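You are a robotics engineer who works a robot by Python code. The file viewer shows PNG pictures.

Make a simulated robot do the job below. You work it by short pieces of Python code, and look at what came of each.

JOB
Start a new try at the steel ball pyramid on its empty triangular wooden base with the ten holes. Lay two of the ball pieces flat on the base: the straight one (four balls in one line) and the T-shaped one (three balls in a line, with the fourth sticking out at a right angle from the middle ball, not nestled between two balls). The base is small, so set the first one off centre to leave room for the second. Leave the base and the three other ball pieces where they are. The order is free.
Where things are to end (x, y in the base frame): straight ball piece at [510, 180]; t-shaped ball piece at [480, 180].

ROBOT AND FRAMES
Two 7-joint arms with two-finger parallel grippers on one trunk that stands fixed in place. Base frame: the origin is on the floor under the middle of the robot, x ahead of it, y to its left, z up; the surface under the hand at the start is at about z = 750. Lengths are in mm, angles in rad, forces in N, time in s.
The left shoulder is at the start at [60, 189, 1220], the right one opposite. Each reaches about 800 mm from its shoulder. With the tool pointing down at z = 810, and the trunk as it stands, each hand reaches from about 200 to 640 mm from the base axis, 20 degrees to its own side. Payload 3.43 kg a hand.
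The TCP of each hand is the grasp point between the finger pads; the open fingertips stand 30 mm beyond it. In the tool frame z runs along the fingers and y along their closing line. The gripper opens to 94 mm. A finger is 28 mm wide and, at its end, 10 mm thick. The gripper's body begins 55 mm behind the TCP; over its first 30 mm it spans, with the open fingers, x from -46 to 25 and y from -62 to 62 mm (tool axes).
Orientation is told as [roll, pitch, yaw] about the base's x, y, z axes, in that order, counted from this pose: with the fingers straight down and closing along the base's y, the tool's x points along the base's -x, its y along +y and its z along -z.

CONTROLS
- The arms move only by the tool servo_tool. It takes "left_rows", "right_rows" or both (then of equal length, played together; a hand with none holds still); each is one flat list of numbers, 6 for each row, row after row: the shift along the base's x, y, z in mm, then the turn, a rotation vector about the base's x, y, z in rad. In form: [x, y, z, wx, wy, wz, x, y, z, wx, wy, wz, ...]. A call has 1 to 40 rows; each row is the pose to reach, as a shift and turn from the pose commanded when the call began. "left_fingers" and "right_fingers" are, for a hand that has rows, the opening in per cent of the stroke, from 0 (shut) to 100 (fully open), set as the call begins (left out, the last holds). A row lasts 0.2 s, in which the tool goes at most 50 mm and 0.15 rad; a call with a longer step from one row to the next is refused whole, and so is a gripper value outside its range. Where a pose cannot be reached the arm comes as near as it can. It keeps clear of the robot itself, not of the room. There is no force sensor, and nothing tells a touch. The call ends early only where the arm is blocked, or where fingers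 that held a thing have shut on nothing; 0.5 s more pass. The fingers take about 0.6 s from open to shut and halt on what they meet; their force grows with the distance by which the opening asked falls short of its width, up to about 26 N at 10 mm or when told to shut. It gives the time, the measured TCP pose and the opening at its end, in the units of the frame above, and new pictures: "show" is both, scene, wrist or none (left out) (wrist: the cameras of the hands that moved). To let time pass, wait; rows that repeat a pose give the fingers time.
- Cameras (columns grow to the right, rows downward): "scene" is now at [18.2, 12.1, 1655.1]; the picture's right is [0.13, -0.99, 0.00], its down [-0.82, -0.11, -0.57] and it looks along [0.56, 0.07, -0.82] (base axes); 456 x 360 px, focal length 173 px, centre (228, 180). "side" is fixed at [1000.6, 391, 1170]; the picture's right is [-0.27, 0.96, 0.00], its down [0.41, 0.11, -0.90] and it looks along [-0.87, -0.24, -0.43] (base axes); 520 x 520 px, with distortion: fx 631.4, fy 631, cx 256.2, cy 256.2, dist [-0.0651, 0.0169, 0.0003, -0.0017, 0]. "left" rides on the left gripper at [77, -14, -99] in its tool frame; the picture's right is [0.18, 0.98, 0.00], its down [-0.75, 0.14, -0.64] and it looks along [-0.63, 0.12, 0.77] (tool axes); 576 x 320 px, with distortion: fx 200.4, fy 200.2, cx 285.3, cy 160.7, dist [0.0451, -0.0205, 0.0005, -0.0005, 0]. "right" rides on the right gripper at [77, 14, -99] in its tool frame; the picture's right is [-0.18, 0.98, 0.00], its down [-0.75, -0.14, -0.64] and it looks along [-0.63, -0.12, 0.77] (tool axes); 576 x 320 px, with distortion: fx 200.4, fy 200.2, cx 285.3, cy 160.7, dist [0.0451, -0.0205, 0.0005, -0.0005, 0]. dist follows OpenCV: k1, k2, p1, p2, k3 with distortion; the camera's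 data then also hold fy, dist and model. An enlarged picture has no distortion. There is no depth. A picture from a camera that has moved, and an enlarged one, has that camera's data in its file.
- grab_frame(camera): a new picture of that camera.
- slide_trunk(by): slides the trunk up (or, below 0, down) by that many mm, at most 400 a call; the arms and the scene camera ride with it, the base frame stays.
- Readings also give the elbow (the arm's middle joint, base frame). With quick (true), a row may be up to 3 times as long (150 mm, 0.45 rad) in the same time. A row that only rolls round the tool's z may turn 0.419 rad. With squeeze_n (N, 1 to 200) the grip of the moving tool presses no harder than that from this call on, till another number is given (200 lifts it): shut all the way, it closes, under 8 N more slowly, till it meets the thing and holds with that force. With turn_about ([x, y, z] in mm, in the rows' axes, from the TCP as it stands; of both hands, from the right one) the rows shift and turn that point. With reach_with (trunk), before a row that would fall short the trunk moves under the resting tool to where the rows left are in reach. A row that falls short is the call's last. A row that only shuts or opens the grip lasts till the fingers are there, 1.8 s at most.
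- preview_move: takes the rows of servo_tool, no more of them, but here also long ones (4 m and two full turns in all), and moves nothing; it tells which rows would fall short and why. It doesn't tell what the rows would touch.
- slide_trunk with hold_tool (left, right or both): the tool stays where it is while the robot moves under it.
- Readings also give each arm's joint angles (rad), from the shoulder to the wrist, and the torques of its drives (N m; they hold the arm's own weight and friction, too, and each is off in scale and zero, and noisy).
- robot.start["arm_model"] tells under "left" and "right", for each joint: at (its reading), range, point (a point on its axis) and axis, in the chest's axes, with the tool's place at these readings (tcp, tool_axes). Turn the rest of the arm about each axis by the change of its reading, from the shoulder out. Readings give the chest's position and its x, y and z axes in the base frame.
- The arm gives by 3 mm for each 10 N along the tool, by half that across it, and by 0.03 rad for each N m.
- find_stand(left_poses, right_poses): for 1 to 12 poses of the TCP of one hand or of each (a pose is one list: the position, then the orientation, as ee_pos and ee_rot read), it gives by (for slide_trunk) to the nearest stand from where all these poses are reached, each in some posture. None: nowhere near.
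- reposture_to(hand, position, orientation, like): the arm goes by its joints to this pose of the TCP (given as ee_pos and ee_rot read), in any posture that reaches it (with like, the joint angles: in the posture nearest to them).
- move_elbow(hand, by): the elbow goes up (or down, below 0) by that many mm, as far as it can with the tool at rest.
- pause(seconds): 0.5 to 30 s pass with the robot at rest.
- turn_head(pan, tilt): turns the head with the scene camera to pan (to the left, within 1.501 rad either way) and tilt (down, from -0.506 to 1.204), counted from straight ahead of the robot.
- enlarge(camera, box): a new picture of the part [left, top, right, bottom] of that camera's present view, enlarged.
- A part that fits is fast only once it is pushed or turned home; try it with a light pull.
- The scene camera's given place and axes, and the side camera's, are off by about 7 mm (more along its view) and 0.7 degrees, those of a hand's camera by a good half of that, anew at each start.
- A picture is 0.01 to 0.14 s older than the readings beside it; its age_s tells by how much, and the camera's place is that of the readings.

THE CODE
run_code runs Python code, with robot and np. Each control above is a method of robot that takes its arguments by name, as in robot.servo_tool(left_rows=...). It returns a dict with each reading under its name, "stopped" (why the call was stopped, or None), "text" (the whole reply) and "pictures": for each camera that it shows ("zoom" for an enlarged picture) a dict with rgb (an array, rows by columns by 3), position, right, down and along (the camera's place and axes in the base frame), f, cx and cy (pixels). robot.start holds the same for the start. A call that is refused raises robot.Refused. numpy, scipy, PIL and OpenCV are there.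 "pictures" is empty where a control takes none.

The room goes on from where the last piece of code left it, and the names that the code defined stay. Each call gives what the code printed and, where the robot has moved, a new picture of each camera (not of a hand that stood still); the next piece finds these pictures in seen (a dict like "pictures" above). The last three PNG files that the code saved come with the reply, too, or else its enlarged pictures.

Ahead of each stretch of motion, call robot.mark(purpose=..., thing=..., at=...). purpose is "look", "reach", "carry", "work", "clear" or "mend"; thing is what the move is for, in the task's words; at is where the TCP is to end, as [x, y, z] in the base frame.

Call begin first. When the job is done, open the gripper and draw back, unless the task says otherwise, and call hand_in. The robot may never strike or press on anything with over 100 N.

Request:
begin()

```text
The code runs in /workdir/runs/start0.
t: 0.0
left_ee_pos: [406.7, 409.5, 1019.7]
left_ee_rot: [-0.002, 0.001, 0.0]
left_width: 93.9
left_joint angles: [0.567, 0.569, 0.298, 1.681, 0.0, 0.595, -0.567]
left_joint torques: [-1.24, -11.86, -9.1, -4.05, 0.06, 0.14, 0.16]
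left_elbow: [254.2, 312.6, 1432.0]
right_ee_pos: [413.5, 22.8, 1049.5]
right_ee_rot: [-0.003, 0.002, -0.001]
right_width: 94.3
right_joint angles: [-0.539, 0.37, 0.56, 1.494, 0.0, 0.719, 0.539]
right_joint torques: [-0.37, -11.16, -8.5, -4.06, 0.07, 0.21, -0.14]
right_elbow: [237.3, -83.2, 1431.3]
trunk travel left (down, up): [-792.0, 198.0]
chest position: [2.1, 1.2, 1219.2]
chest axes: [[1.0, -0.0002, -0.0016], [0.0002, 1.0, -0.0013], [0.0016, 0.0013, 1.0]]
head pan, tilt: [0.133, 0.969]
at 0 s; pictures: scene, right, left, side
```

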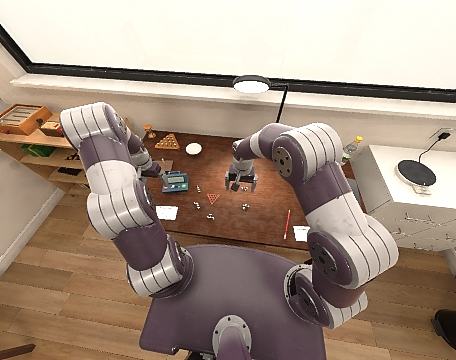

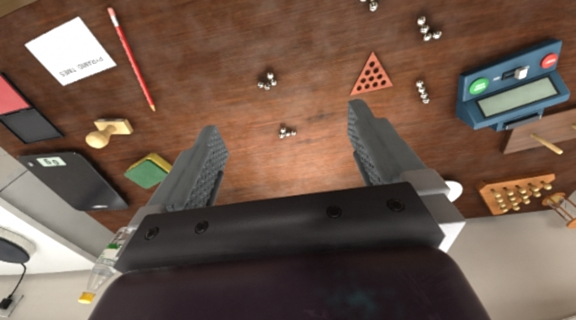

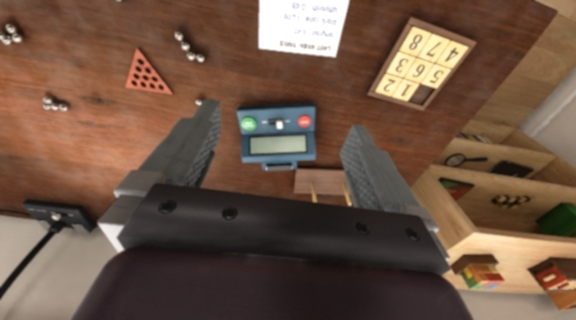

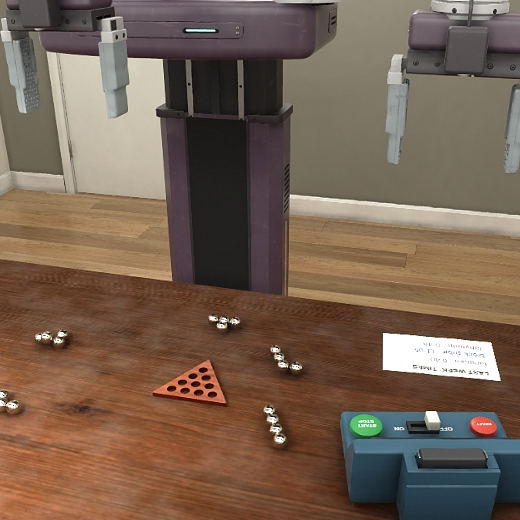

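```python
import cv2
from PIL import Image
print(robot.start.keys())
for k,v in robot.start['pictures'].items():
    print(k,{a:b for a,b in v.items() if a!='rgb'})
z1=robot.enlarge(camera='side',box=[140,300,320,480])
z2=robot.enlarge(camera='scene',box=[185,170,260,230])
z3=robot.enlarge(camera='side',box=[0,315,105,420])
print(z1['text'])
print({a:b for a,b in z1['pictures']['zoom'].items() if a!='rgb'}, z1['pictures']['zoom']['rgb'].shape)
```

```text
dict_keys(['stopped', 'text', 't', 'left_ee_pos', 'left_ee_rot', 'left_width', 'left_joint angles', 'left_joint torques', 'left_elbow', 'right_ee_pos', 'right_ee_rot', 'right_width', 'right_joint angles', 'right_joint torques', 'right_elbow', 'trunk travel left (down, up)', 'chest position', 'chest axes', 'head pan, tilt', 'pictures', 'arm_model'])
scene {'position': array([  18.2,   12.1, 1655.1]), 'right': array([ 0.1317, -0.9913,  0.0011]), 'down': array([-0.8175, -0.1092, -0.5655]), 'along': array([ 0.5607,  0.0736, -0.8247]), 'f': 172.8, 'cx': 228.0, 'cy': 180.0, 'age_s': 0.034}
right {'position': array([ 336.6,   37.8, 1148.6]), 'right': array([ 0.1836,  0.983 , -0.0019]), 'down': array([ 0.7537, -0.1395,  0.6423]), 'along': array([ 0.6311, -0.1195, -0.7664]), 'f': 200.4, 'cx': 285.3, 'cy': 160.7, 'fy': 200.2, 'dist': array([ 0.0451, -0.0205,  0.0005, -0.0005,  0.    ]), 'model': 'radial', 'age_s': 0.029}
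left {'position': array([ 330.2,  395. , 1120.7]), 'right': array([-0.1846,  0.9828, -0.0011]), 'down': array([0.7534, 0.1422, 0.642 ]), 'along': array([ 0.6311,  0.1178, -0.7667]), 'f': 200.4, 'cx': 285.3, 'cy': 160.7, 'fy': 200.2, 'dist': array([ 0.0451, -0.0205,  0.0005, -0.0005,  0.    ]), 'model': 'radial', 'age_s': 0.045}
side {'position': array([1000.6,  391. , 1170. ]), 'right': array([-0.2662,  0.9639,  0.    ]), 'down': array([ 0.415 ,  0.1146, -0.9026]), 'along': array([-0.87  , -0.2403, -0.4305]), 'f': 631.4, 'cx': 256.2, 'cy': 256.2, 'fy': 631.0, 'dist': array([-0.0651,  0.0169,  0.0003, -0.0017,  0.    ]), 'model': 'radial', 'age_s': 0.049}
2.85 times; it has an f, cx and cy of its own
{'position': array([1000.6,  391. , 1170. ]), 'right': array([-0.2662,  0.9639,  0.    ]), 'down': array([ 0.415 ,  0.1146, -0.9026]), 'along': array([-0.87  , -0.2403, -0.4305]), 'f': 1802.3, 'cx': 335.0, 'cy': -125.2, 'age_s': 0.049} (520, 520, 3)
at 0 s; pictures: 002_zoom.png, 003_zoom.png, 004_zoom.png
```

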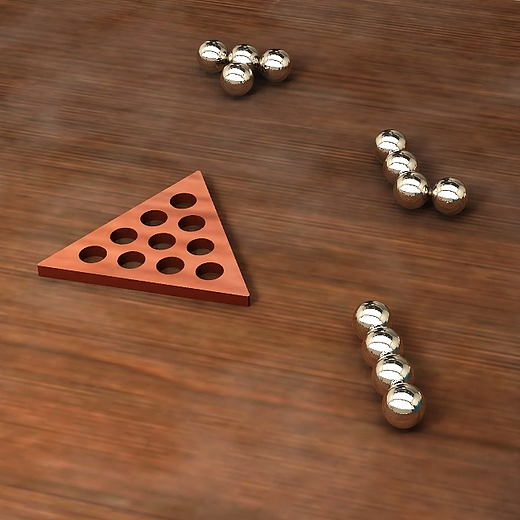

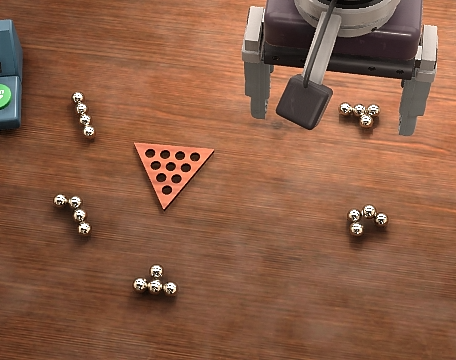

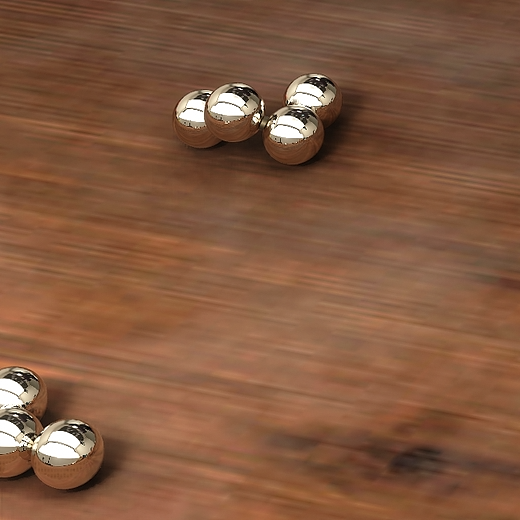

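```python
def zoom(cam,box):
    return robot.enlarge(camera=cam,box=box)['pictures']['zoom']
zb=zoom('side',[147,340,234,427])
zt=zoom('side',[182,280,269,367])
zs=zoom('side',[231,382,318,469])
for z in (zb,zt,zs): print(z['f'],z['cx'],z['cy'],z['rgb'].shape)
```

```text
3734.9 650.1 -496.8 (520, 520, 3)
3759.9 442.9 -142.1 (520, 520, 3)
3713.7 150.7 -742.5 (520, 520, 3)
at 0 s; pictures: 005_zoom.png, 006_zoom.png, 007_zoom.png
```

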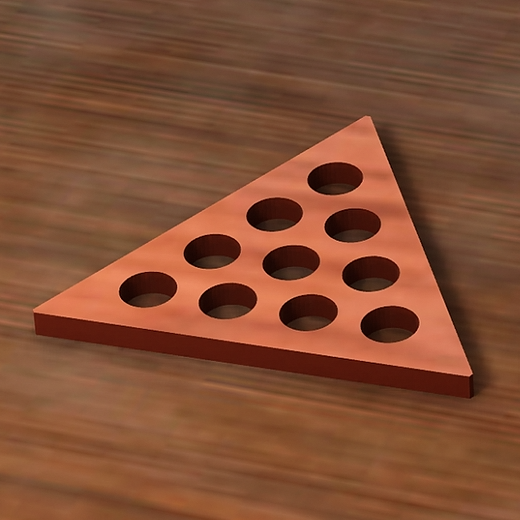

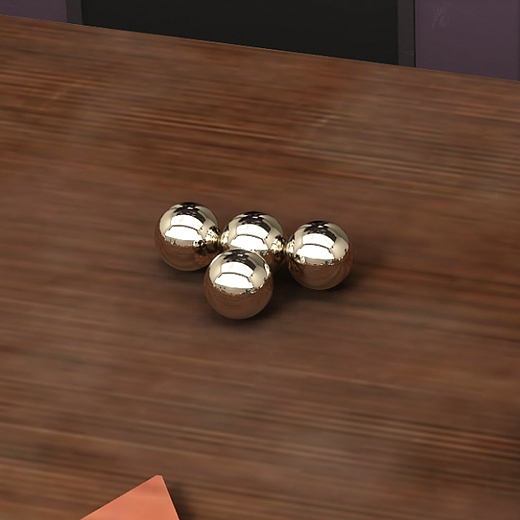

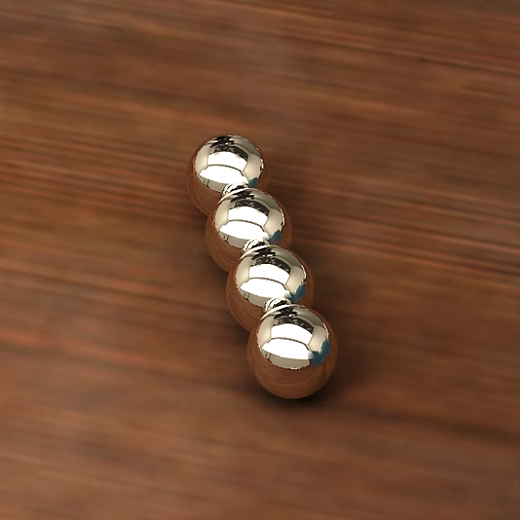

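```python
sc=zoom('scene',[188,180,240,225])
sc2=zoom('scene',[228,178,262,215])
lz=zoom('left',[100,10,240,120])
for z in (sc,sc2,lz): print(z['f'],z['cx'],z['cy'],z['rgb'].shape)
```

```text
1382.2 340.0 0.0 (360, 456, 3)
1681.1 62.6 19.5 (360, 456, 3)
592.6 621.0 437.8 (320, 576, 3)
at 0 s; pictures: 008_zoom.png, 009_zoom.png, 010_zoom.png
```

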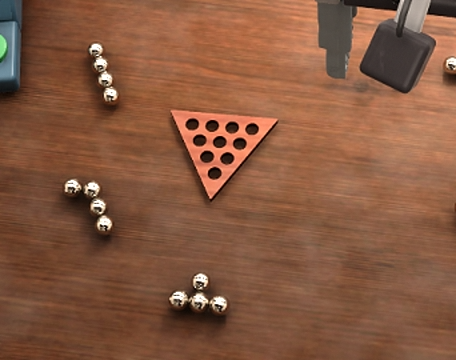

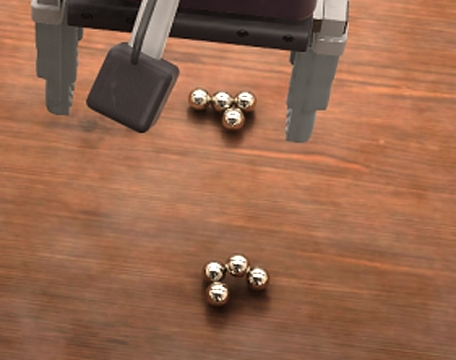

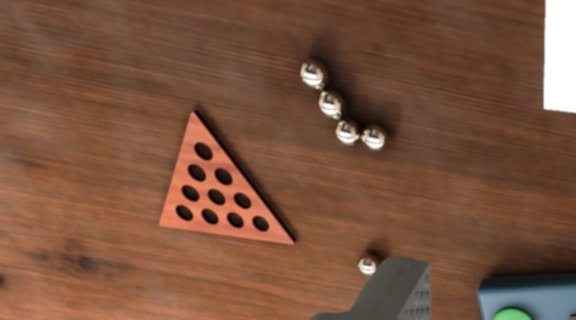

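```python
rb=zoom('right',[325,45,425,101])
lb=zoom('left',[98,42,198,98])
rs=zoom('right',[375,64,475,120])
for z in (rb,lb,rs): print(z['f'],z['cx'],z['cy'],z['rgb'].shape,z['position'],z['along'])
def ray(c,u,v):
    if 'dist' in c and c['dist'] is not None:
        K=np.array([[c['f'],0,c['cx']],[0,c.get('fy',c['f']),c['cy']],[0,0,1]])
        x,y=cv2.undistortPoints(np.array([[[u,v]]],float),K,np.array(c['dist']))[0,0]
    else:
        x=(u-c['cx'])/c['f'];y=(v-c['cy'])/c['f']
    d=np.array(c['along'])+x*np.array(c['right'])+y*np.array(c['down'])
    return np.array(c['position'],float),d/np.linalg.norm(d)
def onz(c,u,v,z):
    o,d=ray(c,u,v);return o+d*(z-o[2])/d[2]
def proj(c,P):
    P=np.atleast_2d(P)-c['position']
    x=P@c['right']/(P@c['along']);y=P@c['down']/(P@c['along'])
    if 'dist' in c:
        k1,k2,p1,p2,k3=c['dist'];r2=x*x+y*y
        s=1+k1*r2+k2*r2*r2+k3*r2**3
        x,y=x*s+2*p1*x*y+p2*(r2+2*x*x),y*s+p1*(r2+2*y*y)+2*p2*x*y
    return np.c_[c['cx']+c['f']*x,c['cy']+c.get('fy',c['f'])*y]
def tri(obs):
    A=np.zeros((3,3));b=np.zeros(3)
    for c,u,v in obs:
        o,d=ray(c,u,v);M=np.eye(3)-np.outer(d,d);A+=M;b+=M@o
    p=np.linalg.solve(A,b)
    return p,[np.linalg.norm(np.cross(p-ray(c,u,v)[0],ray(c,u,v)[1])) for c,u,v in obs]
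np.set_printoptions(precision=2,suppress=True,linewidth=150)
H=[(335,178),(274.5,214.5),(353,225),(212,251),(291,262),(371,274),(148,289),(227.5,300.5),(308,312),(390,324)]
for h in H: print(onz(zb,*h,755))
print('T',[onz(zt,*p,757) for p in [(188,236),(253,245),(320,255),(239,284.5)]])
print('S',[onz(zs,*p,757) for p in [(228,177),(248,232),(270,290),(292.5,352)]])
print('scene')
for h in [(214.5,173),(192,124),(252,129)]: print(onz(sc,*h,755))
print('T',[onz(sc,*p,757) for p in [(219,306),(199,303),(178,300),(201,282)]])
print('S',[onz(sc,*p,757) for p in [(111,96),(106,81),(101,65),(96,50)]])
```

```text
1154.3 -220.6 658.5 (320, 576, 3) [ 336.6   37.8 1148.6] [ 0.6311 -0.1195 -0.7664]
1156.2 1062.1 673.7 (320, 576, 3) [ 330.2  395.  1120.7] [ 0.6311  0.1178 -0.7667]
1156.2 -502.7 550.5 (320, 576, 3) [ 336.6   37.8 1148.6] [ 0.6311 -0.1195 -0.7664]
[460.46 180.61 755.  ]
[474.14 173.71 755.  ]
[473.31 188.74 755.  ]
[487.51 166.65 755.  ]
[486.75 181.64 755.  ]
[486.23 196.76 755.  ]
[500.98 159.71 755.  ]
[500.29 174.64 755.  ]
[499.55 189.6  755.  ]
[498.89 204.74 755.  ]
T [array([358.66, 157.97, 757.  ]), array([358.46, 172.29, 757.  ]), array([358.54, 187.02, 757.  ]), array([374.04, 174.34, 757.  ])]
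S [array([512.57, 269.84, 757.  ]), array([525.26, 276.53, 757.  ]), array([538.07, 283.44, 757.  ]), array([551.23, 290.36, 757.  ])]
scene
[466.87 162.8  755.  ]
[504.73 186.81 755.  ]
[506.45 141.87 755.  ]
T [array([366.28, 140.86, 757.  ]), array([366.6 , 154.83, 757.  ]), array([366.83, 169.51, 757.  ]), array([381.83, 156.35, 757.  ])]
S [array([519.24, 251.4 , 757.  ]), array([531.61, 258.1 , 757.  ]), array([545.03, 265.11, 757.  ]), array([557.77, 272.01, 757.  ])]
at 0 s; pictures: 011_zoom.png, 012_zoom.png, 013_zoom.png
```

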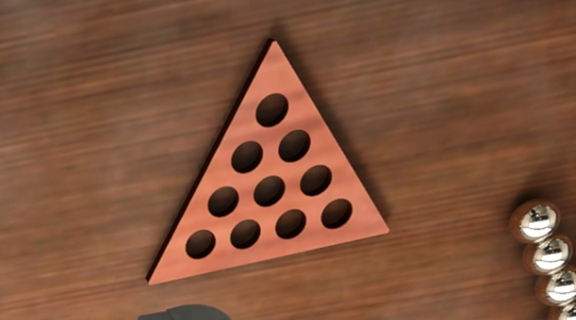

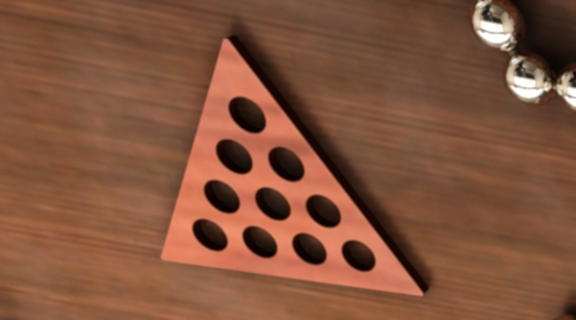

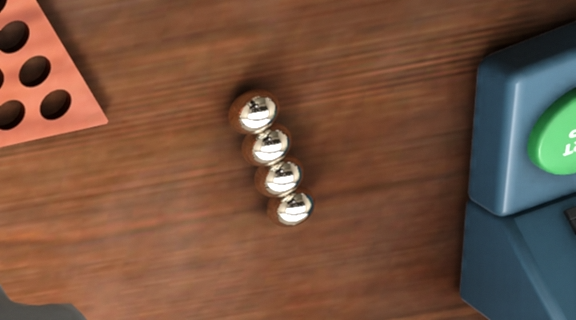

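```python
fl=zoom('side',[375,40,520,185])
fr=zoom('side',[0,0,140,140])
fw=zoom('left',[150,70,420,220])
for z in (fl,fr,fw): print(z['f'],z['cx'],z['cy'],z['rgb'].shape)
print(robot.start['arm_model']['left'])
```

```text
2185.6 -413.0 765.9 (520, 520, 3)
2269.0 938.0 939.5 (520, 520, 3)
429.8 288.2 193.1 (320, 576, 3)
{'at': [0.56671, 0.56845, 0.29775, 1.68005, 0.0, 0.59463, -0.56688], 'range': [[-2.25147, 2.25147], [-0.31416, 2.70526], [-0.45379, 1.65806], [0.03491, 2.56563], [-2.86234, 2.86234], [-2.00713, 0.95993], [-3.00197, 3.00197]], 'point': [[58.2, 187.4, -99.3], [58.0, 187.3, 0.7], [129.9, 233.0, 134.7], [250.8, 309.9, 211.4], [316.1, 351.4, 159.3], [403.3, 407.0, 7.3], [403.5, 407.1, -62.7]], 'axis': [[-0.0016, -0.0013, 1.0], [-0.5368, 0.8437, 0.0002], [-0.5368, 0.8437, 0.0002], [-0.5368, 0.8437, 0.0002], [-0.4745, -0.3021, 0.8268], [-0.5368, 0.8437, 0.0002], [-0.0022, -0.0017, 1.0]], 'slides': [False, False, False, False, False, False, False], 'tcp': [403.8, 407.3, -197.7], 'tool_axes': [[-1.0, 0.0002, -0.0022], [0.0002, 1.0, 0.0017], [0.0022, 0.0017, -1.0]]}
at 0 s; pictures: 014_zoom.png, 015_zoom.png, 016_zoom.png
```

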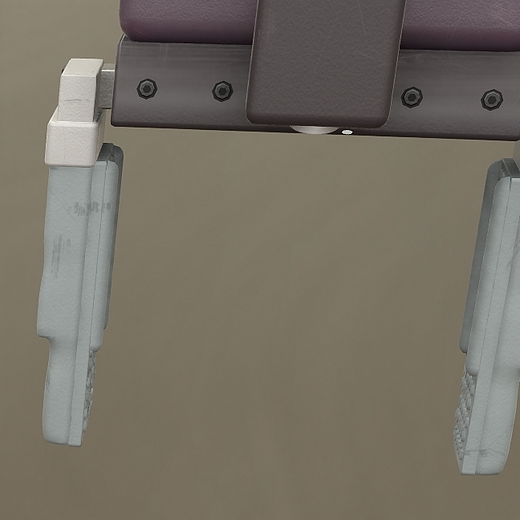

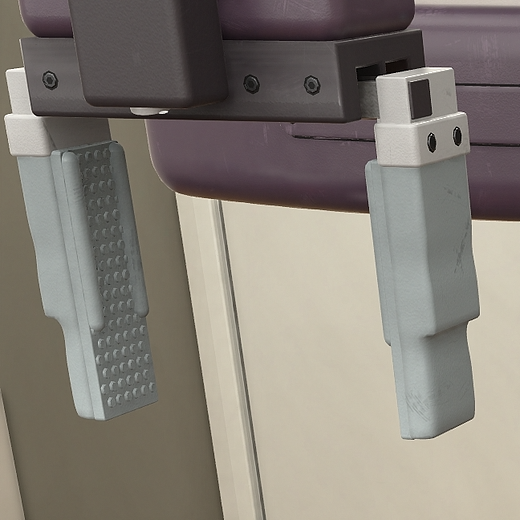

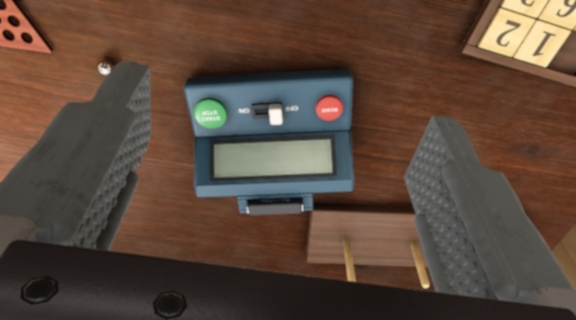

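```python
from scipy.spatial.transform import Rotation as Rot
R0=np.diag([-1.,1,-1])
def toolR(rpy): return Rot.from_euler('xyz',rpy).as_matrix()@R0
S=robot.start
def tp(st,hand,p): return np.array(st[hand+'_ee_pos'])+np.atleast_2d(p)@toolR(st[hand+'_ee_rot']).T
def draw(c,pts,name,k=2,col=(0,255,0),crop=None):
    im=cv2.resize(np.ascontiguousarray(c['rgb']),None,fx=k,fy=k,interpolation=cv2.INTER_CUBIC)
    for u,v in pts:
        cv2.drawMarker(im,(int(round((u+.5)*k-.5)),int(round((v+.5)*k-.5))),col,cv2.MARKER_CROSS,9,1)
    Image.fromarray(im).save(name)
cor=np.array([[sx*14,sy*47,30] for sx in(-1,1) for sy in(-1,1)])
draw(fl,proj(fl,tp(S,'left',cor)),'a.png')
draw(fr,proj(fr,tp(S,'right',cor)),'b.png')
draw(fw,proj(fw,tp(S,'left',cor)),'c.png')
print(proj(fl,tp(S,'left',cor)),proj(fr,tp(S,'right',cor)),proj(fw,tp(S,'left',cor)),sep='\n')
for h in('left','right'):
    c=S['pictures'][h];R=toolR(S[h+'_ee_rot']);print((c['position']-S[h+'_ee_pos'])@R, c['right']@R*100,c['down']@R*100,c['along']@R*100)
```

```text
[[ 57.71 464.3 ]
 [425.99 494.53]
 [ 65.58 434.77]
 [418.99 462.64]]
[[ 90.5  427.23]
 [381.47 448.39]
 [145.18 406.86]
 [427.36 426.55]]
[[152.36 135.69]
 [402.46 174.13]
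 [151.03  61.59]
 [431.3  110.3 ]]
[  76.6   -14.7  -100.89] [18.46 98.28 -0.07] [-75.28  14.09 -64.3 ] [-63.19  11.93  76.58]
[ 77.11  14.63 -98.99] [-18.26  98.32  -0.14] [-75.26 -14.07 -64.34] [-63.28 -11.66  76.55]
at 0 s; pictures: a.png, b.png, c.png
```

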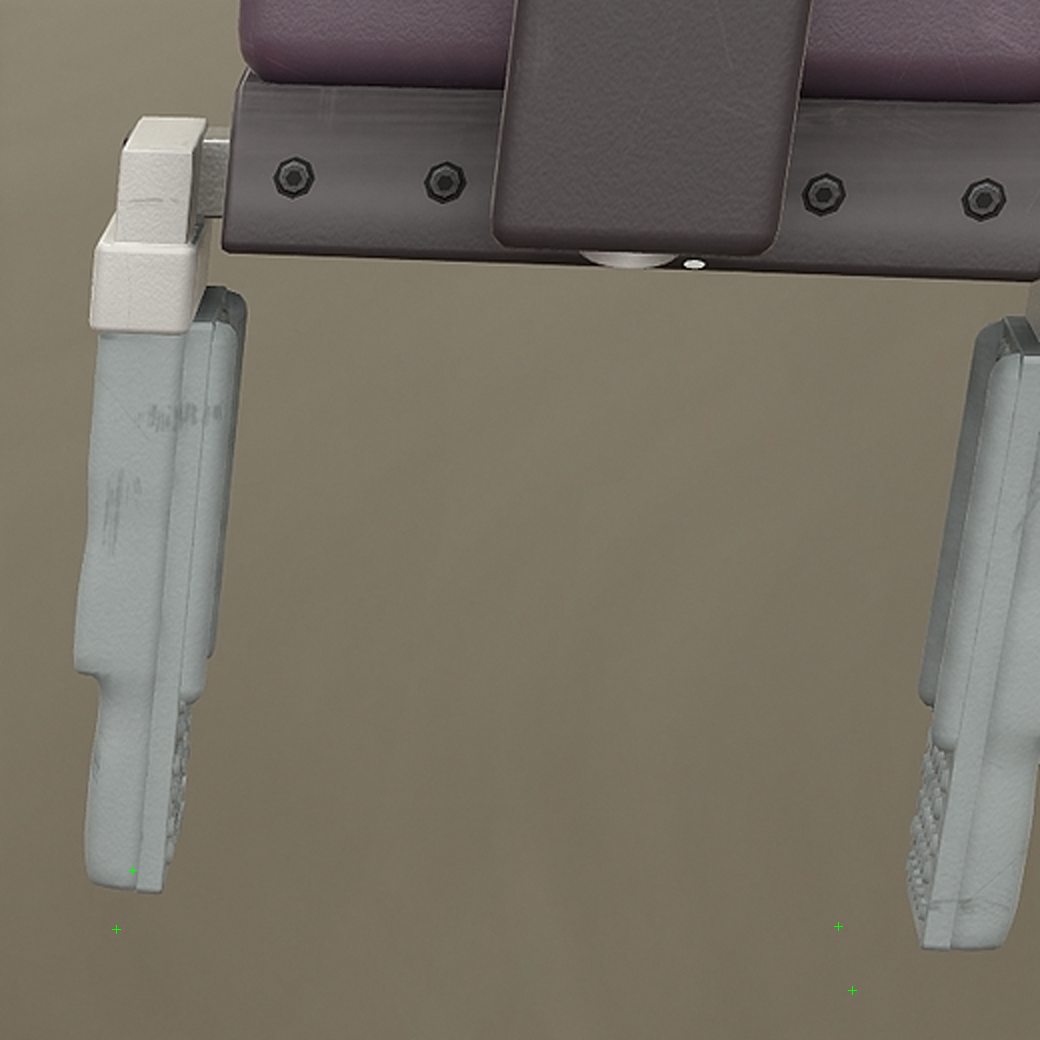

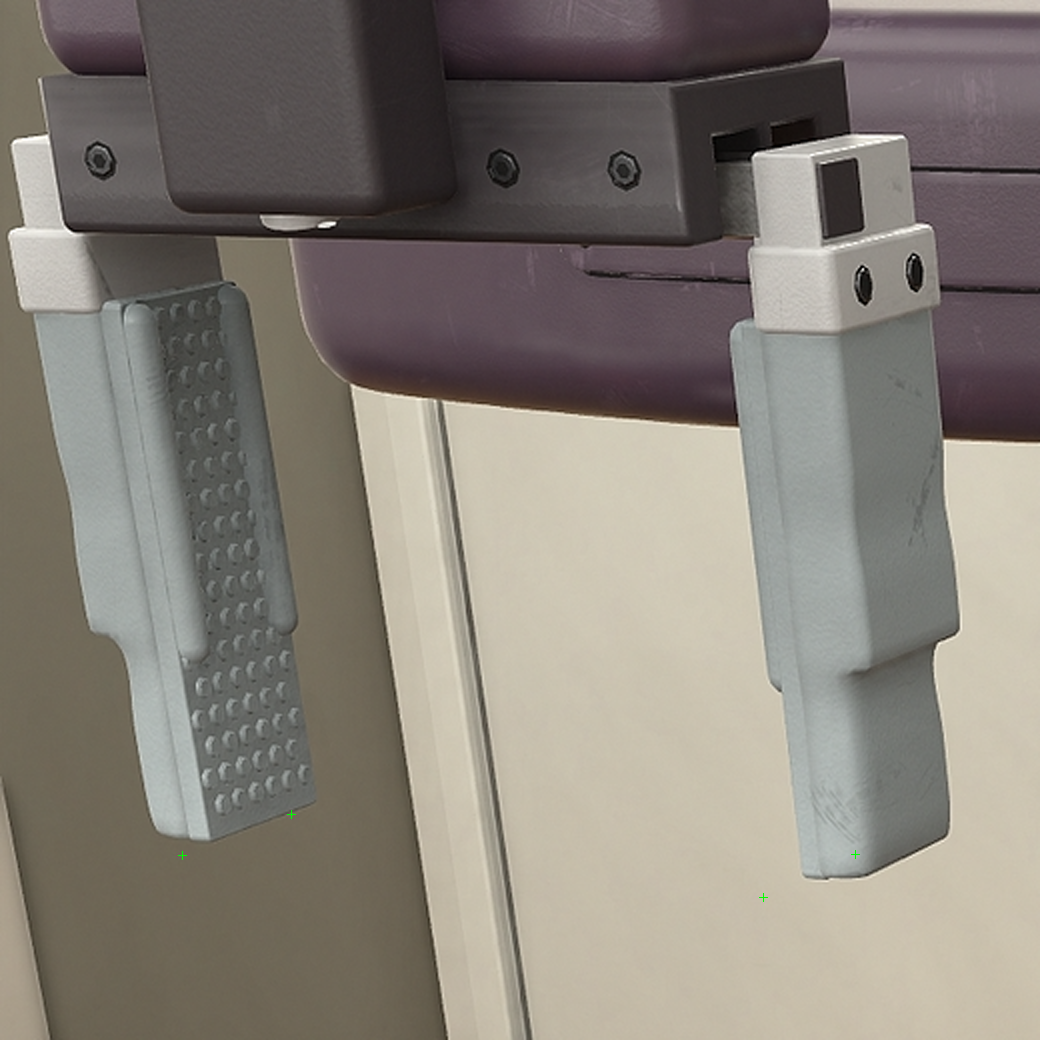

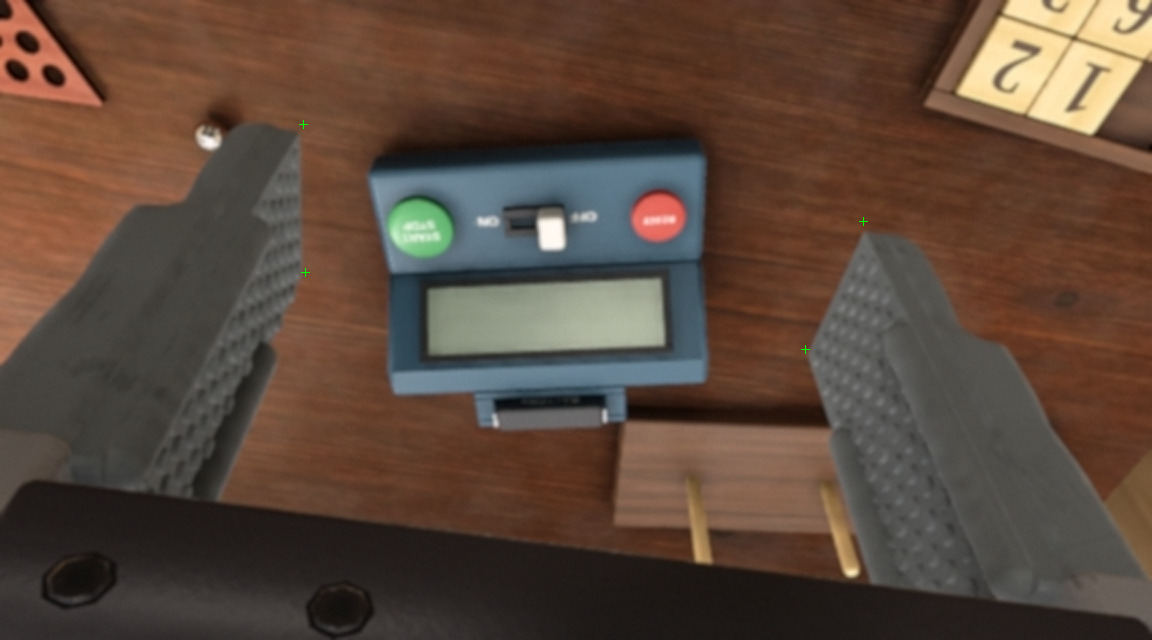

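```python
w1=zoom('left',[160,92,260,162]); w2=zoom('left',[305,115,405,185])
w3=zoom('right',[170,115,270,185]); w4=zoom('right',[310,90,410,160])
Image.fromarray(np.vstack([np.hstack([w1['rgb'],w2['rgb']]),np.hstack([w3['rgb'],w4['rgb']])])).save('a.png')
s1=zoom('scene',[218,160,266,198])
draw(s1,proj(s1,tp(S,'right',cor)),'b.png')
for z in (w1,w2,w3,w4,s1): print(z['f'],z['cx'],z['cy'],z['rgb'].shape)
```

```text
919.4 628.8 313.9 (320, 576, 3)
917.0 -27.5 208.9 (320, 576, 3)
917.0 583.3 208.9 (320, 576, 3)
920.6 -51.5 323.1 (320, 576, 3)
1636.8 95.4 189.5 (360, 456, 3)
at 0 s; pictures: a.png, b.png
```

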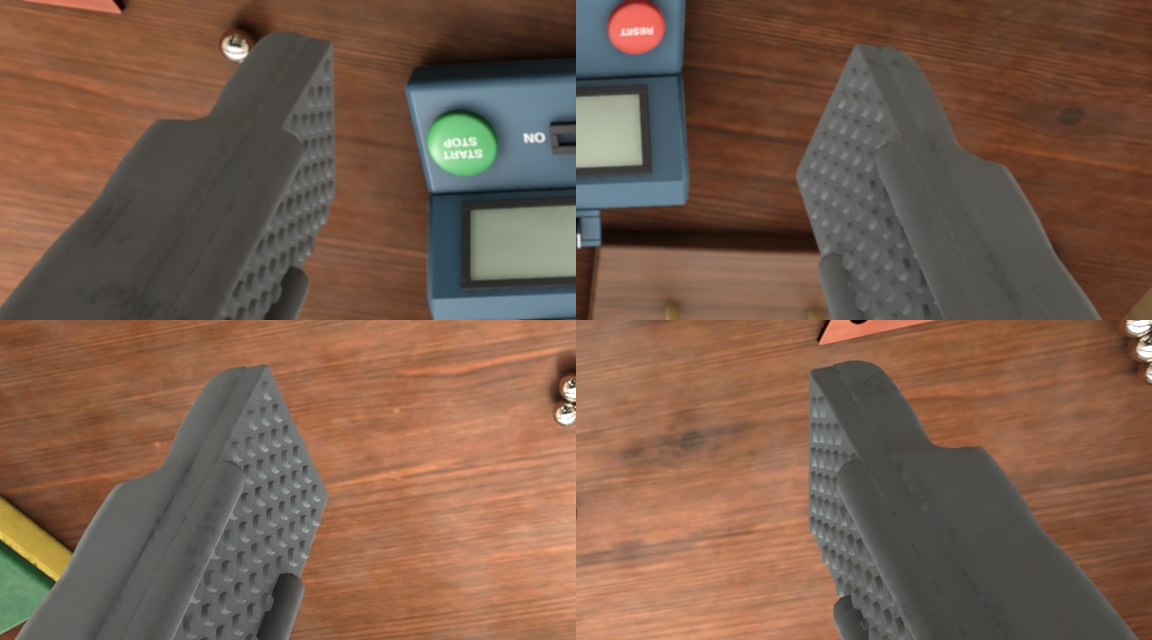

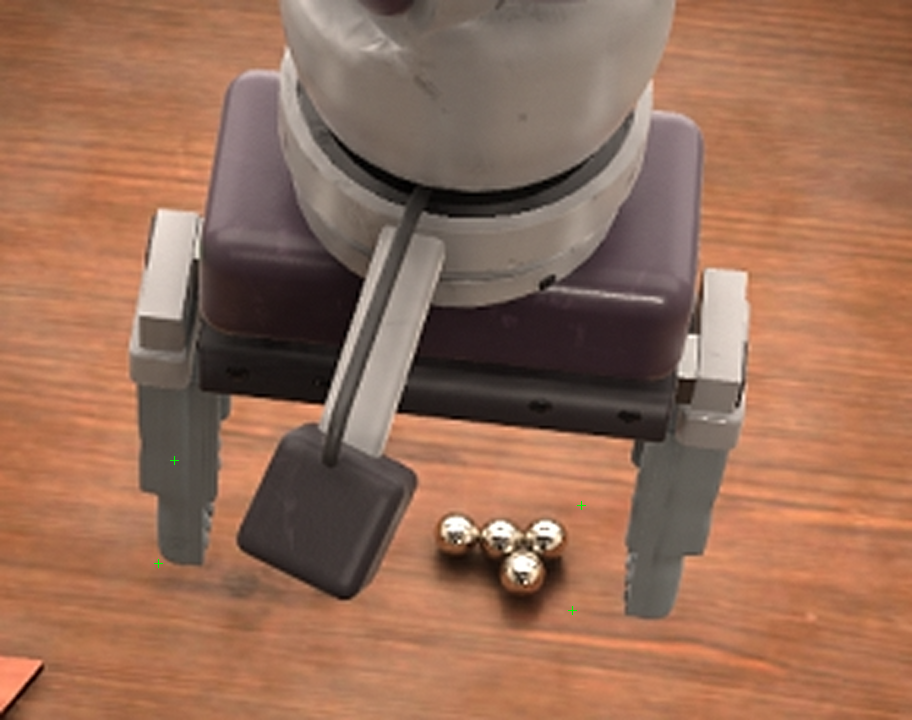

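```python
from scipy.optimize import least_squares
from scipy.ndimage import map_coordinates, gaussian_filter
def holefit(c,u,v,rmax):
    im=gaussian_filter(c['rgb'][:,:,0].astype(float),0.6)
    pts=[]
    for a in np.linspace(0,2*np.pi,72,endpoint=False):
        r=np.arange(0,rmax,0.1);p=map_coordinates(im,[v+r*np.sin(a),u+r*np.cos(a)],order=1)
        i=np.argmax(p>125)
        if i>0: pts.append((u+r[i]*np.cos(a),v+r[i]*np.sin(a)))
    e=cv2.fitEllipse(np.array(pts,np.float32));return e
Hr=[(272,110),(247,157),(295,145),(223,201),(269,191),(316,180),(200,244),(245,234),(290,224),(337,214)]
Hl=[(247,114),(234,156),(286,164),(222,196),(273,203),(323,211),(210,234),(260,242),(309,248),(359,255)]
Hs=[(214.5,173),(227,158),(207,156.5),(239.5,143.5),(219.5,142),(199.5,140),(252,129),(232,127),(212,125.5),(192,124)]
obs=[] # (camname, pic, key, u,v, sigma)
for nm,c,HH,rm in(('side',zb,H,40),('right',rb,Hr,25),('left',lb,Hl,27),('scene',sc,Hs,10)):
    for i,h in enumerate(HH):
        e=holefit(c,*h,rm); obs.append((nm,c,('hole',i),e[0][0],e[0][1],0.5))
        if i in(0,4,9):print(nm,i,np.round(e[0],1),np.round(e[1],1))
def tipobs(nm,c,st,hand,sx,sy,u,v,s=2): obs.append((nm,c,('tip',st,hand,sx,sy),u,v,s))
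states={'S':S}
for a in[('left',w1,'left',1,-1,332,42),('left',w1,'left',-1,-1,334,197),('left',w2,'left',1,1,281,44),('left',w2,'left',-1,1,221,177),
 ('right',w3,'right',1,-1,267,46),('right',w3,'right',-1,-1,327,175),('right',w4,'right',1,1,235,50),('right',w4,'right',-1,1,234,208),
 ('side',fl,'left',-1,-1,81,446),('side',fl,'left',-1,1,462,474),('side',fl,'left',1,1,453,444),
 ('side',fr,'right',-1,-1,105.5,420),('side',fr,'right',1,-1,158,400.5),('side',fr,'right',-1,1,401.5,438.5),
 ('scene',s1,'right',1,1,101.5,282.5),('scene',s1,'right',1,-1,312.5,307)]:
    tipobs(a[0],a[1],'S',*a[2:])
for i,p in enumerate([(188,236),(253,245),(320,255),(239,284.5)]): obs.append(('side',zt,('T',i),*p,1.5))
for i,p in enumerate([(228,177),(248,232),(270,290),(292.5,352)]): obs.append(('side',zs,('I',i),*p,1.5))
for i,p in enumerate([(219,306),(199,303),(178,300),(201,282)]): obs.append(('scene',sc,('T',i),*p,1.5))
for i,p in enumerate([(111,96),(106,81),(101,65),(96,50)]): obs.append(('scene',sc,('I',i),*p,1.5))
for i,p in enumerate([(254,112),(266,145),(279,177),(291,208)]): obs.append(('right',rs,('I',i),*p,2))
HL=np.array([[(r-2)*np.sqrt(3)/2,j-r/2] for r in range(4) for j in range(r+1)])
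TL=np.array([[0,-1],[0,0],[0,1],[1,0]]);IL=np.array([[0,-1.5],[0,-.5],[0,.5],[0,1.5]])
def r2(a):return np.array([[np.cos(a),-np.sin(a)],[np.sin(a),np.cos(a)]])
P={'side':np.zeros(6),'scene':np.zeros(6),'left':np.zeros(6),'right':np.zeros(6),
   'base':np.array([490,175,0.04,755,15.]),'T':np.array([362,165,0.]),'I':np.array([535,272,-1.08]),'ball':np.array([757.3,14.6]),'fing':np.array([13.5,1,30.]),'Tsk':np.array([0.])}
sig={'side':[4,4,7,.008,.008,.008],'scene':[4,4,7,.008,.008,.008],'left':[2.5,2.5,4,.005,.005,.005],'right':[2.5,2.5,4,.005,.005,.005]}
def corr(nm,c,P):
    A=np.array([c['right'],c['down'],c['along']]).T;q=P[nm]
    B=A@Rot.from_rotvec(q[3:]).as_matrix();d=dict(c)
    d['position']=c['position']+A@q[:3];d['right'],d['down'],d['along']=B.T
    if 'st' in c and ('cam',c['st'],nm) in P: d['position']=d['position']+P[('cam',c['st'],nm)]
    return d
def point(key,P):
    if key[0]=='hole': b=P['base'];return np.r_[b[:2]+r2(b[2])@HL[key[1]]*b[4],b[3]]
    if key[0]=='T':
        b=P['T'];l=TL[key[1]]*1.
        if key[1]==3:l=r2(P['Tsk'][0])@l
        return np.r_[b[:2]+r2(b[2])@l*P['ball'][1],P['ball'][0]]
    if key[0]=='I': b=P['I'];return np.r_[b[:2]+r2(b[2])@IL[key[1]]*P['ball'][1],P['ball'][0]]
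    if key[0]=='tip':
        _,st,h,sx,sy=key;f=P['fing'];s=states[st]
        return tp(s,h,[sx*f[0],sy*(s[h+'_width']/2+f[1]),f[2]])[0]+P[('ee',st,h)]
    if key[0]=='pt': return P[key]
def BA(verbose=True):
    global P
    for o in obs:
        if o[2][0]=='tip': P.setdefault(('ee',o[2][1],o[2][2]),np.zeros(3))
        if 'st' in o[1] and o[0] in('left','right'): P.setdefault(('cam',o[1]['st'],o[0]),np.zeros(3))
    ks=list(P);x0=np.concatenate([P[k] for k in ks]);ix=np.cumsum([0]+[len(P[k]) for k in ks])
    un=lambda x:{k:x[ix[i]:ix[i+1]] for i,k in enumerate(ks)}
    def res(x):
        Q=un(x);r=[];cc={}
        for nm,c,key,u,v,s in obs:
            if id(c) not in cc: cc[id(c)]=corr(nm,c,Q)
            r+=list((proj(cc[id(c)],point(key,Q))[0]-[u,v])/s)
        for k in sig:r+=list(Q[k]/sig[k])
        r+=list((Q['fing']-[14,0.7,30])/[1,1,0.7])
        for k in Q:
            if k[0] in('ee','cam'): r+=list(Q[k]/0.6)
        return np.array(r)
    sol=least_squares(res,x0,x_scale='jac',loss='soft_l1',f_scale=2);P=un(sol.x)
    sd=un(np.sqrt(np.diag(np.linalg.pinv(sol.jac.T@sol.jac))))
    if verbose:
        for k in P: print(k,np.round(P[k],3).tolist(),'+-',np.round(sd[k],3).tolist())
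        r=res(sol.x)
        for i,o in enumerate(obs):
            if np.hypot(*r[2*i:2*i+2])>2: print('  res',o[0],o[2],r[2*i:2*i+2]*o[5])
BA()
```

```text
side 0 [334.5 178.3] [32.5 55.7]
side 4 [290.5 262.3] [34.7 57.6]
side 9 [389.1 324. ] [36.7 58.7]
right 0 [271.6 110.1] [28.5 37.6]
right 4 [268.9 191.1] [26.5 35.2]
right 9 [336.3 213.7] [25.6 35.1]
left 0 [246.8 114.7] [27.9 44.1]
left 4 [272.3 203.7] [25.8 40.8]
left 9 [358.1 255.7] [25.2 38.2]
scene 0 [214.1 172.8] [12.  13.6]
scene 4 [219.2 141.5] [11.6 13.3]
scene 9 [191.9 123.7] [11.4 13.1]
side [-0.218, 1.604, 4.944, -0.002, -0.01, 0.005] +- [1.786, 1.503, 1.596, 0.002, 0.003, 0.002]
scene [-6.623, -2.121, 1.601, -0.002, -0.005, -0.003] +- [2.77, 2.428, 3.649, 0.003, 0.003, 0.003]
left [0.407, -1.108, -0.376, -0.0, -0.002, -0.004] +- [0.685, 0.883, 1.061, 0.003, 0.002, 0.002]
right [1.103, 0.348, -1.982, 0.002, -0.001, 0.003] +- [0.726, 0.797, 1.055, 0.002, 0.002, 0.002]
base [491.017, 175.531, 0.044, 754.63, 14.944] +- [0.754, 0.63, 0.002, 1.148, 0.041]
T [365.205, 166.055, -0.006] +- [0.959, 0.667, 0.024]
I [535.883, 273.645, -1.076] +- [0.862, 0.654, 0.007]
ball [756.858, 14.478] +- [1.182, 0.126]
fing [13.773, 0.74, 29.976] +- [0.151, 0.232, 0.663]
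Tsk [0.122] +- [0.034]
('ee', 'S', 'left') [0.137, 0.044, 0.323] +- [0.554, 0.57, 0.532]
('ee', 'S', 'right') [-0.094, -0.235, -0.304] +- [0.548, 0.584, 0.532]
at 0 s; pictures: none, as the robot has not moved
```

```python
def circ(c,p,r):
    d=p-c['position'];d/=np.linalg.norm(d);a=np.cross(d,[0,0,1.]);a/=np.linalg.norm(a);b=np.cross(d,a)
    t=np.linspace(0,2*np.pi,48)[:,None];return proj(c,p+r*(np.cos(t)*a+np.sin(t)*b))
def overlay(nm,c,balls=(),marks=(),box=None,k=3,name='a.png',r=7.25):
    cc=corr(nm,c,P);im=c['rgb']
    if box is None: box=[0,0,im.shape[1],im.shape[0]]
    im=cv2.resize(np.ascontiguousarray(im[box[1]:box[3],box[0]:box[2]]),None,fx=k,fy=k,interpolation=cv2.INTER_CUBIC)
    f=lambda q:(int(round((q[0]-box[0]+.5)*k-.5)),int(round((q[1]-box[1]+.5)*k-.5)))
    for p in balls:
        for q in circ(cc,np.array(p),r): cv2.circle(im,f(q),1,(0,255,0),-1)
    for p in marks: cv2.drawMarker(im,f(proj(cc,p)[0]),(0,255,255),cv2.MARKER_CROSS,9,1)
    Image.fromarray(im).save(name)
overlay('side',zt,[point(('T',i),P) for i in range(4)],box=[130,180,380,340],k=4,name='a.png')
overlay('side',zs,[point(('I',i),P) for i in range(4)],box=[150,110,380,420],k=3,name='b.png')
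rt=zoom('right',[335,0,415,45])
overlay('right',rt,[point(('T',i),P) for i in range(4)],k=2,name='c.png')
cs=corr('side',zb,P)
for (u,v),(u2,v2) in[((34,312),(35,334)),((470,376),(470,398))]:
    p=onz(cs,u,v,P['base'][3]);print(p,[ (dz,proj(cs,p-[0,0,dz])[0]) for dz in(4,4.5,5)],u2,v2)
```

```text
[516.21 136.9  754.63] [(4, array([ 35.7, 330.3])), (4.5, array([ 35.93, 332.58])), (5, array([ 36.16, 334.86]))] 35 334
[512.76 216.58 754.63] [(4, array([470.57, 394.61])), (4.5, array([470.66, 396.93])), (5, array([470.74, 399.25]))] 470 398
at 0 s; pictures: a.png, b.png, c.png
```

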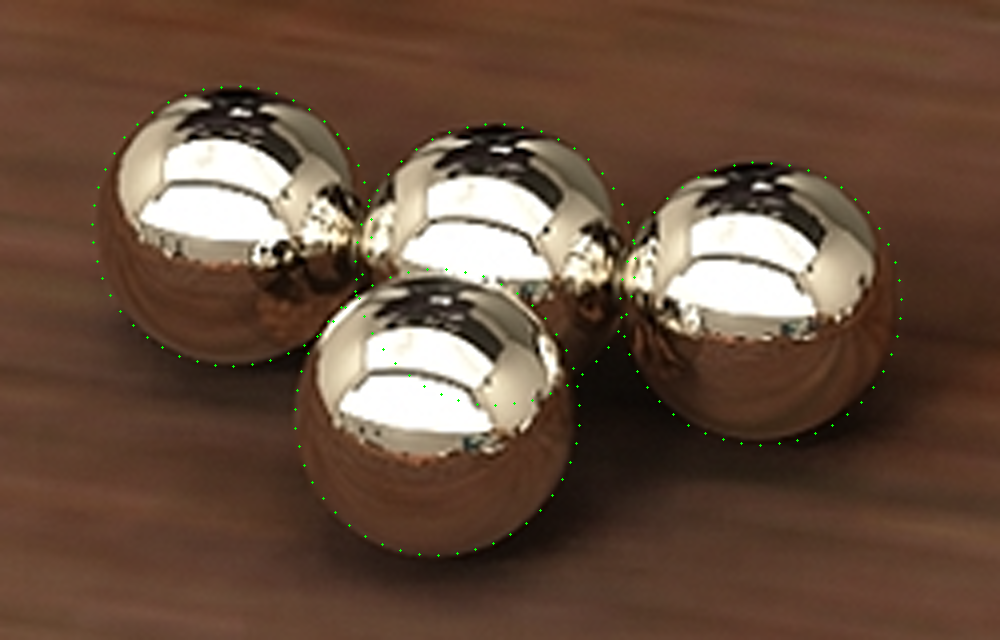

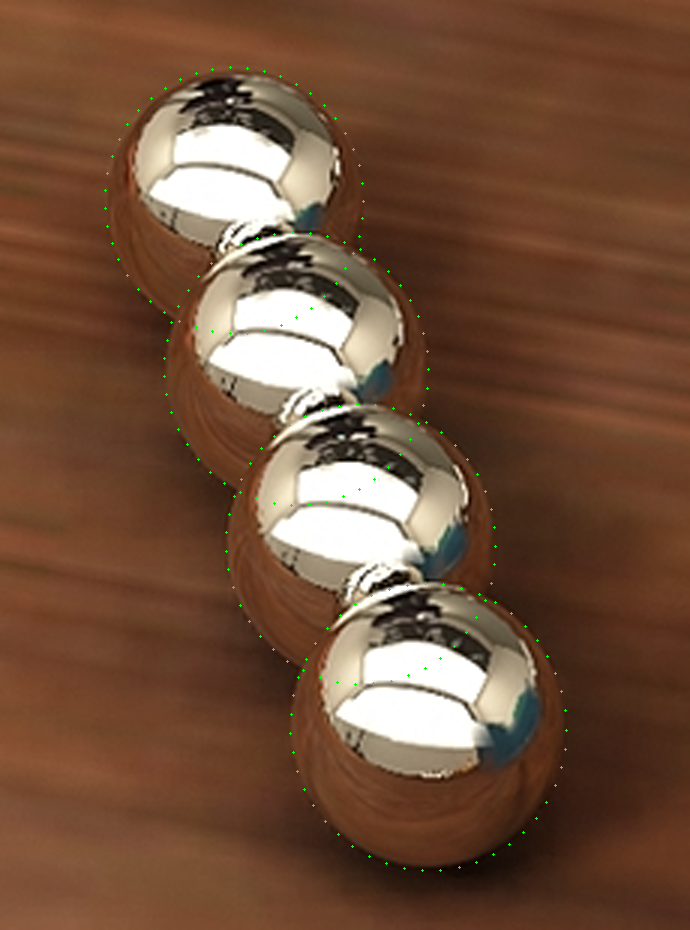

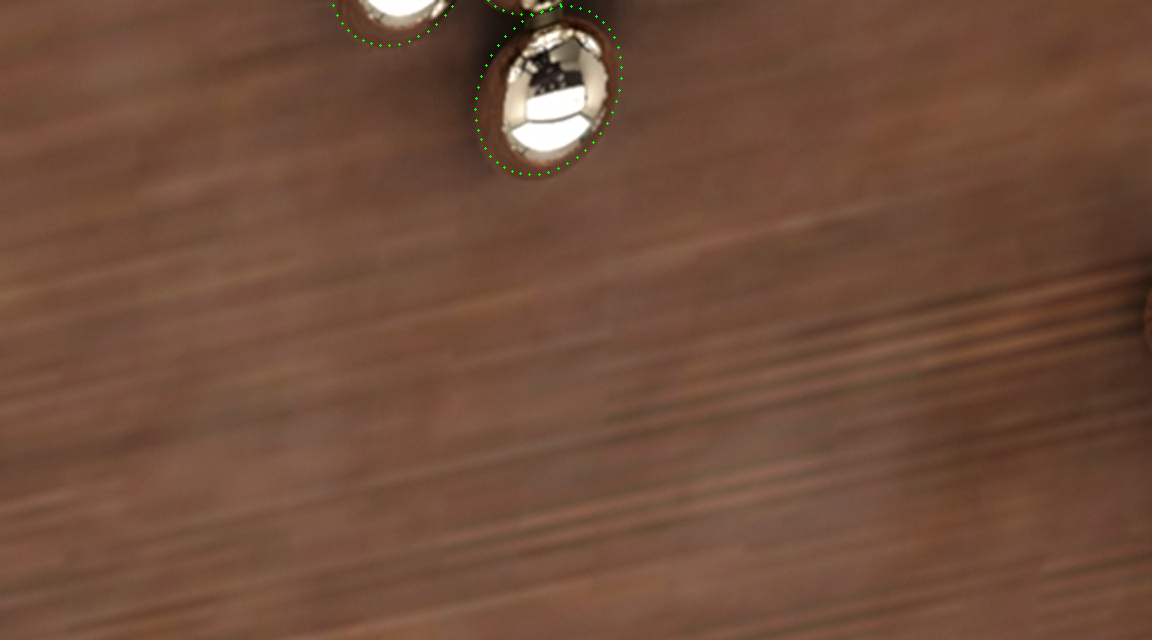

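```python
cmd=np.r_[S['left_ee_pos'],0.0]
for i in range(10): print(i,point(('hole',i),P))
def rel(poses): 
    return [float(x) for p in poses for x in [*(np.array(p[:3])-cmd[:3]),0,0,p[3]-cmd[3]]]
pl=[[372.7,166,815,1.565],[372.7,166,782,1.565],[372.7,166,810,1.565],[481.8,176,810,.568],[481.8,176,787,.568],[481.8,176,820,.568],[536,273.6,820,-1.076],[536,273.6,782,-1.076],[536,273.6,810,-1.076],[504,176,810,.044],[504,176,785,.044],[470,280,920,.044]]
print(robot.preview_move(left_rows=rel(pl))['text'])
a=zoom('scene',[200,110,340,220])
```

```text
0 [465.16 174.41 754.63]
1 [478.41 167.5  754.63]
2 [477.76 182.43 754.63]
3 [491.67 160.6  754.63]
4 [491.02 175.53 754.63]
5 [490.37 190.46 754.63]
6 [504.92 153.7  754.63]
7 [504.27 168.63 754.63]
8 [503.62 183.56 754.63]
9 [502.97 198.49 754.63]
every row is in reach
at 0 s; pictures: scene, side, 024_zoom.png
```

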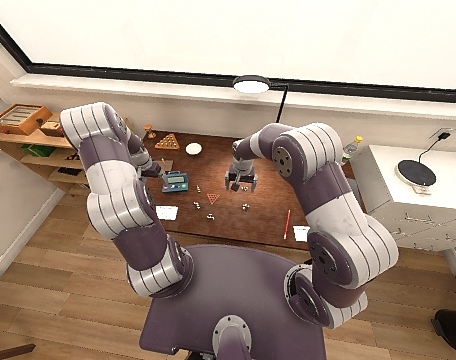

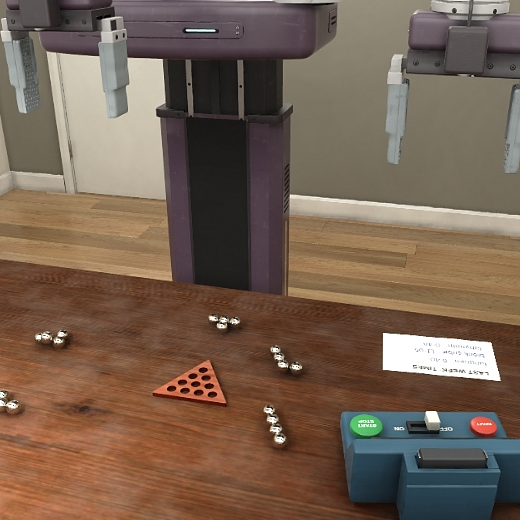

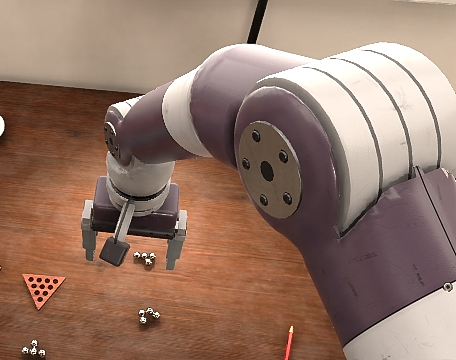

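```python
def ease(n,ramp=2):
    w=np.array([min(1,(i+1)/(ramp+1),(n-i)/(ramp+1)) for i in range(n)]);return np.cumsum(w)/w.sum()
def line(goal,n,ramp=2): return [cmd+(np.array(goal)-cmd)*s for s in ease(n,ramp)]
log=[]
def go(poses,**kw):
    global cmd
    r=robot.servo_tool(left_rows=rel(poses),**kw)
    cmd=np.array(poses[-1],float);log.append((cmd.copy(),r))
    print('stopped',r['stopped'],'t',r['t'],'cmd',cmd,'pos',r['left_ee_pos'],r['left_ee_rot'],'w',r['left_width'],'tq',r['left_joint torques'],'chest',r['chest position'])
    if r['stopped']: print(r['text'])
    return r
ps=line([372.7,166,805,1.565],13)
print(robot.preview_move(left_rows=rel(ps))['text'])
robot.mark(purpose='reach',thing='T-shaped ball piece',at=[372.7,166,782.5])
r=go(ps,left_fingers=50)
states['A']=r
def zat(cam,p,half,asp=1):
    c=robot.grab_frame(camera=cam)['pictures'][cam];u,v=proj(corr(cam,c,P),np.array(p,float))[0]
    h,w=c['rgb'].shape[:2];hw=half*w/h
    u=np.clip(u,hw,w-hw);v=np.clip(v,half,h-half)
    return zoom(cam,[int(u-hw),int(v-half),int(u+hw),int(v+half)])
def tips(st): 
    f=P['fing'];return [tp(st,'left',[sx*f[0],sy*(st['left_width']/2+f[1]),f[2]])[0] for sx in(-1,1) for sy in(-1,1)]
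Tb=[point(('T',i),P) for i in range(4)]
As=zat('side',[372,166,770],44);Al=zat('left',[372,166,765],50);Al['st']='A'
overlay('side',As,Tb,tips(r),k=2,name='a.png',r=7.03);overlay('left',Al,Tb,tips(r),k=2,name='b.png',r=7.03)
```

```text
every row is in reach
stopped None t 3.7 cmd [372.7  166.   805.     1.56] pos [373.7, 164.7, 807.3] [-0.001, 0.003, 1.564] w 46.7 tq [-1.24, -11.23, -6.94, -1.07, 0.02, 0.17, 0.17] chest [3.0, 0.1, 1220.4]
at 4 s; pictures: scene, left, side, a.png, b.png
```

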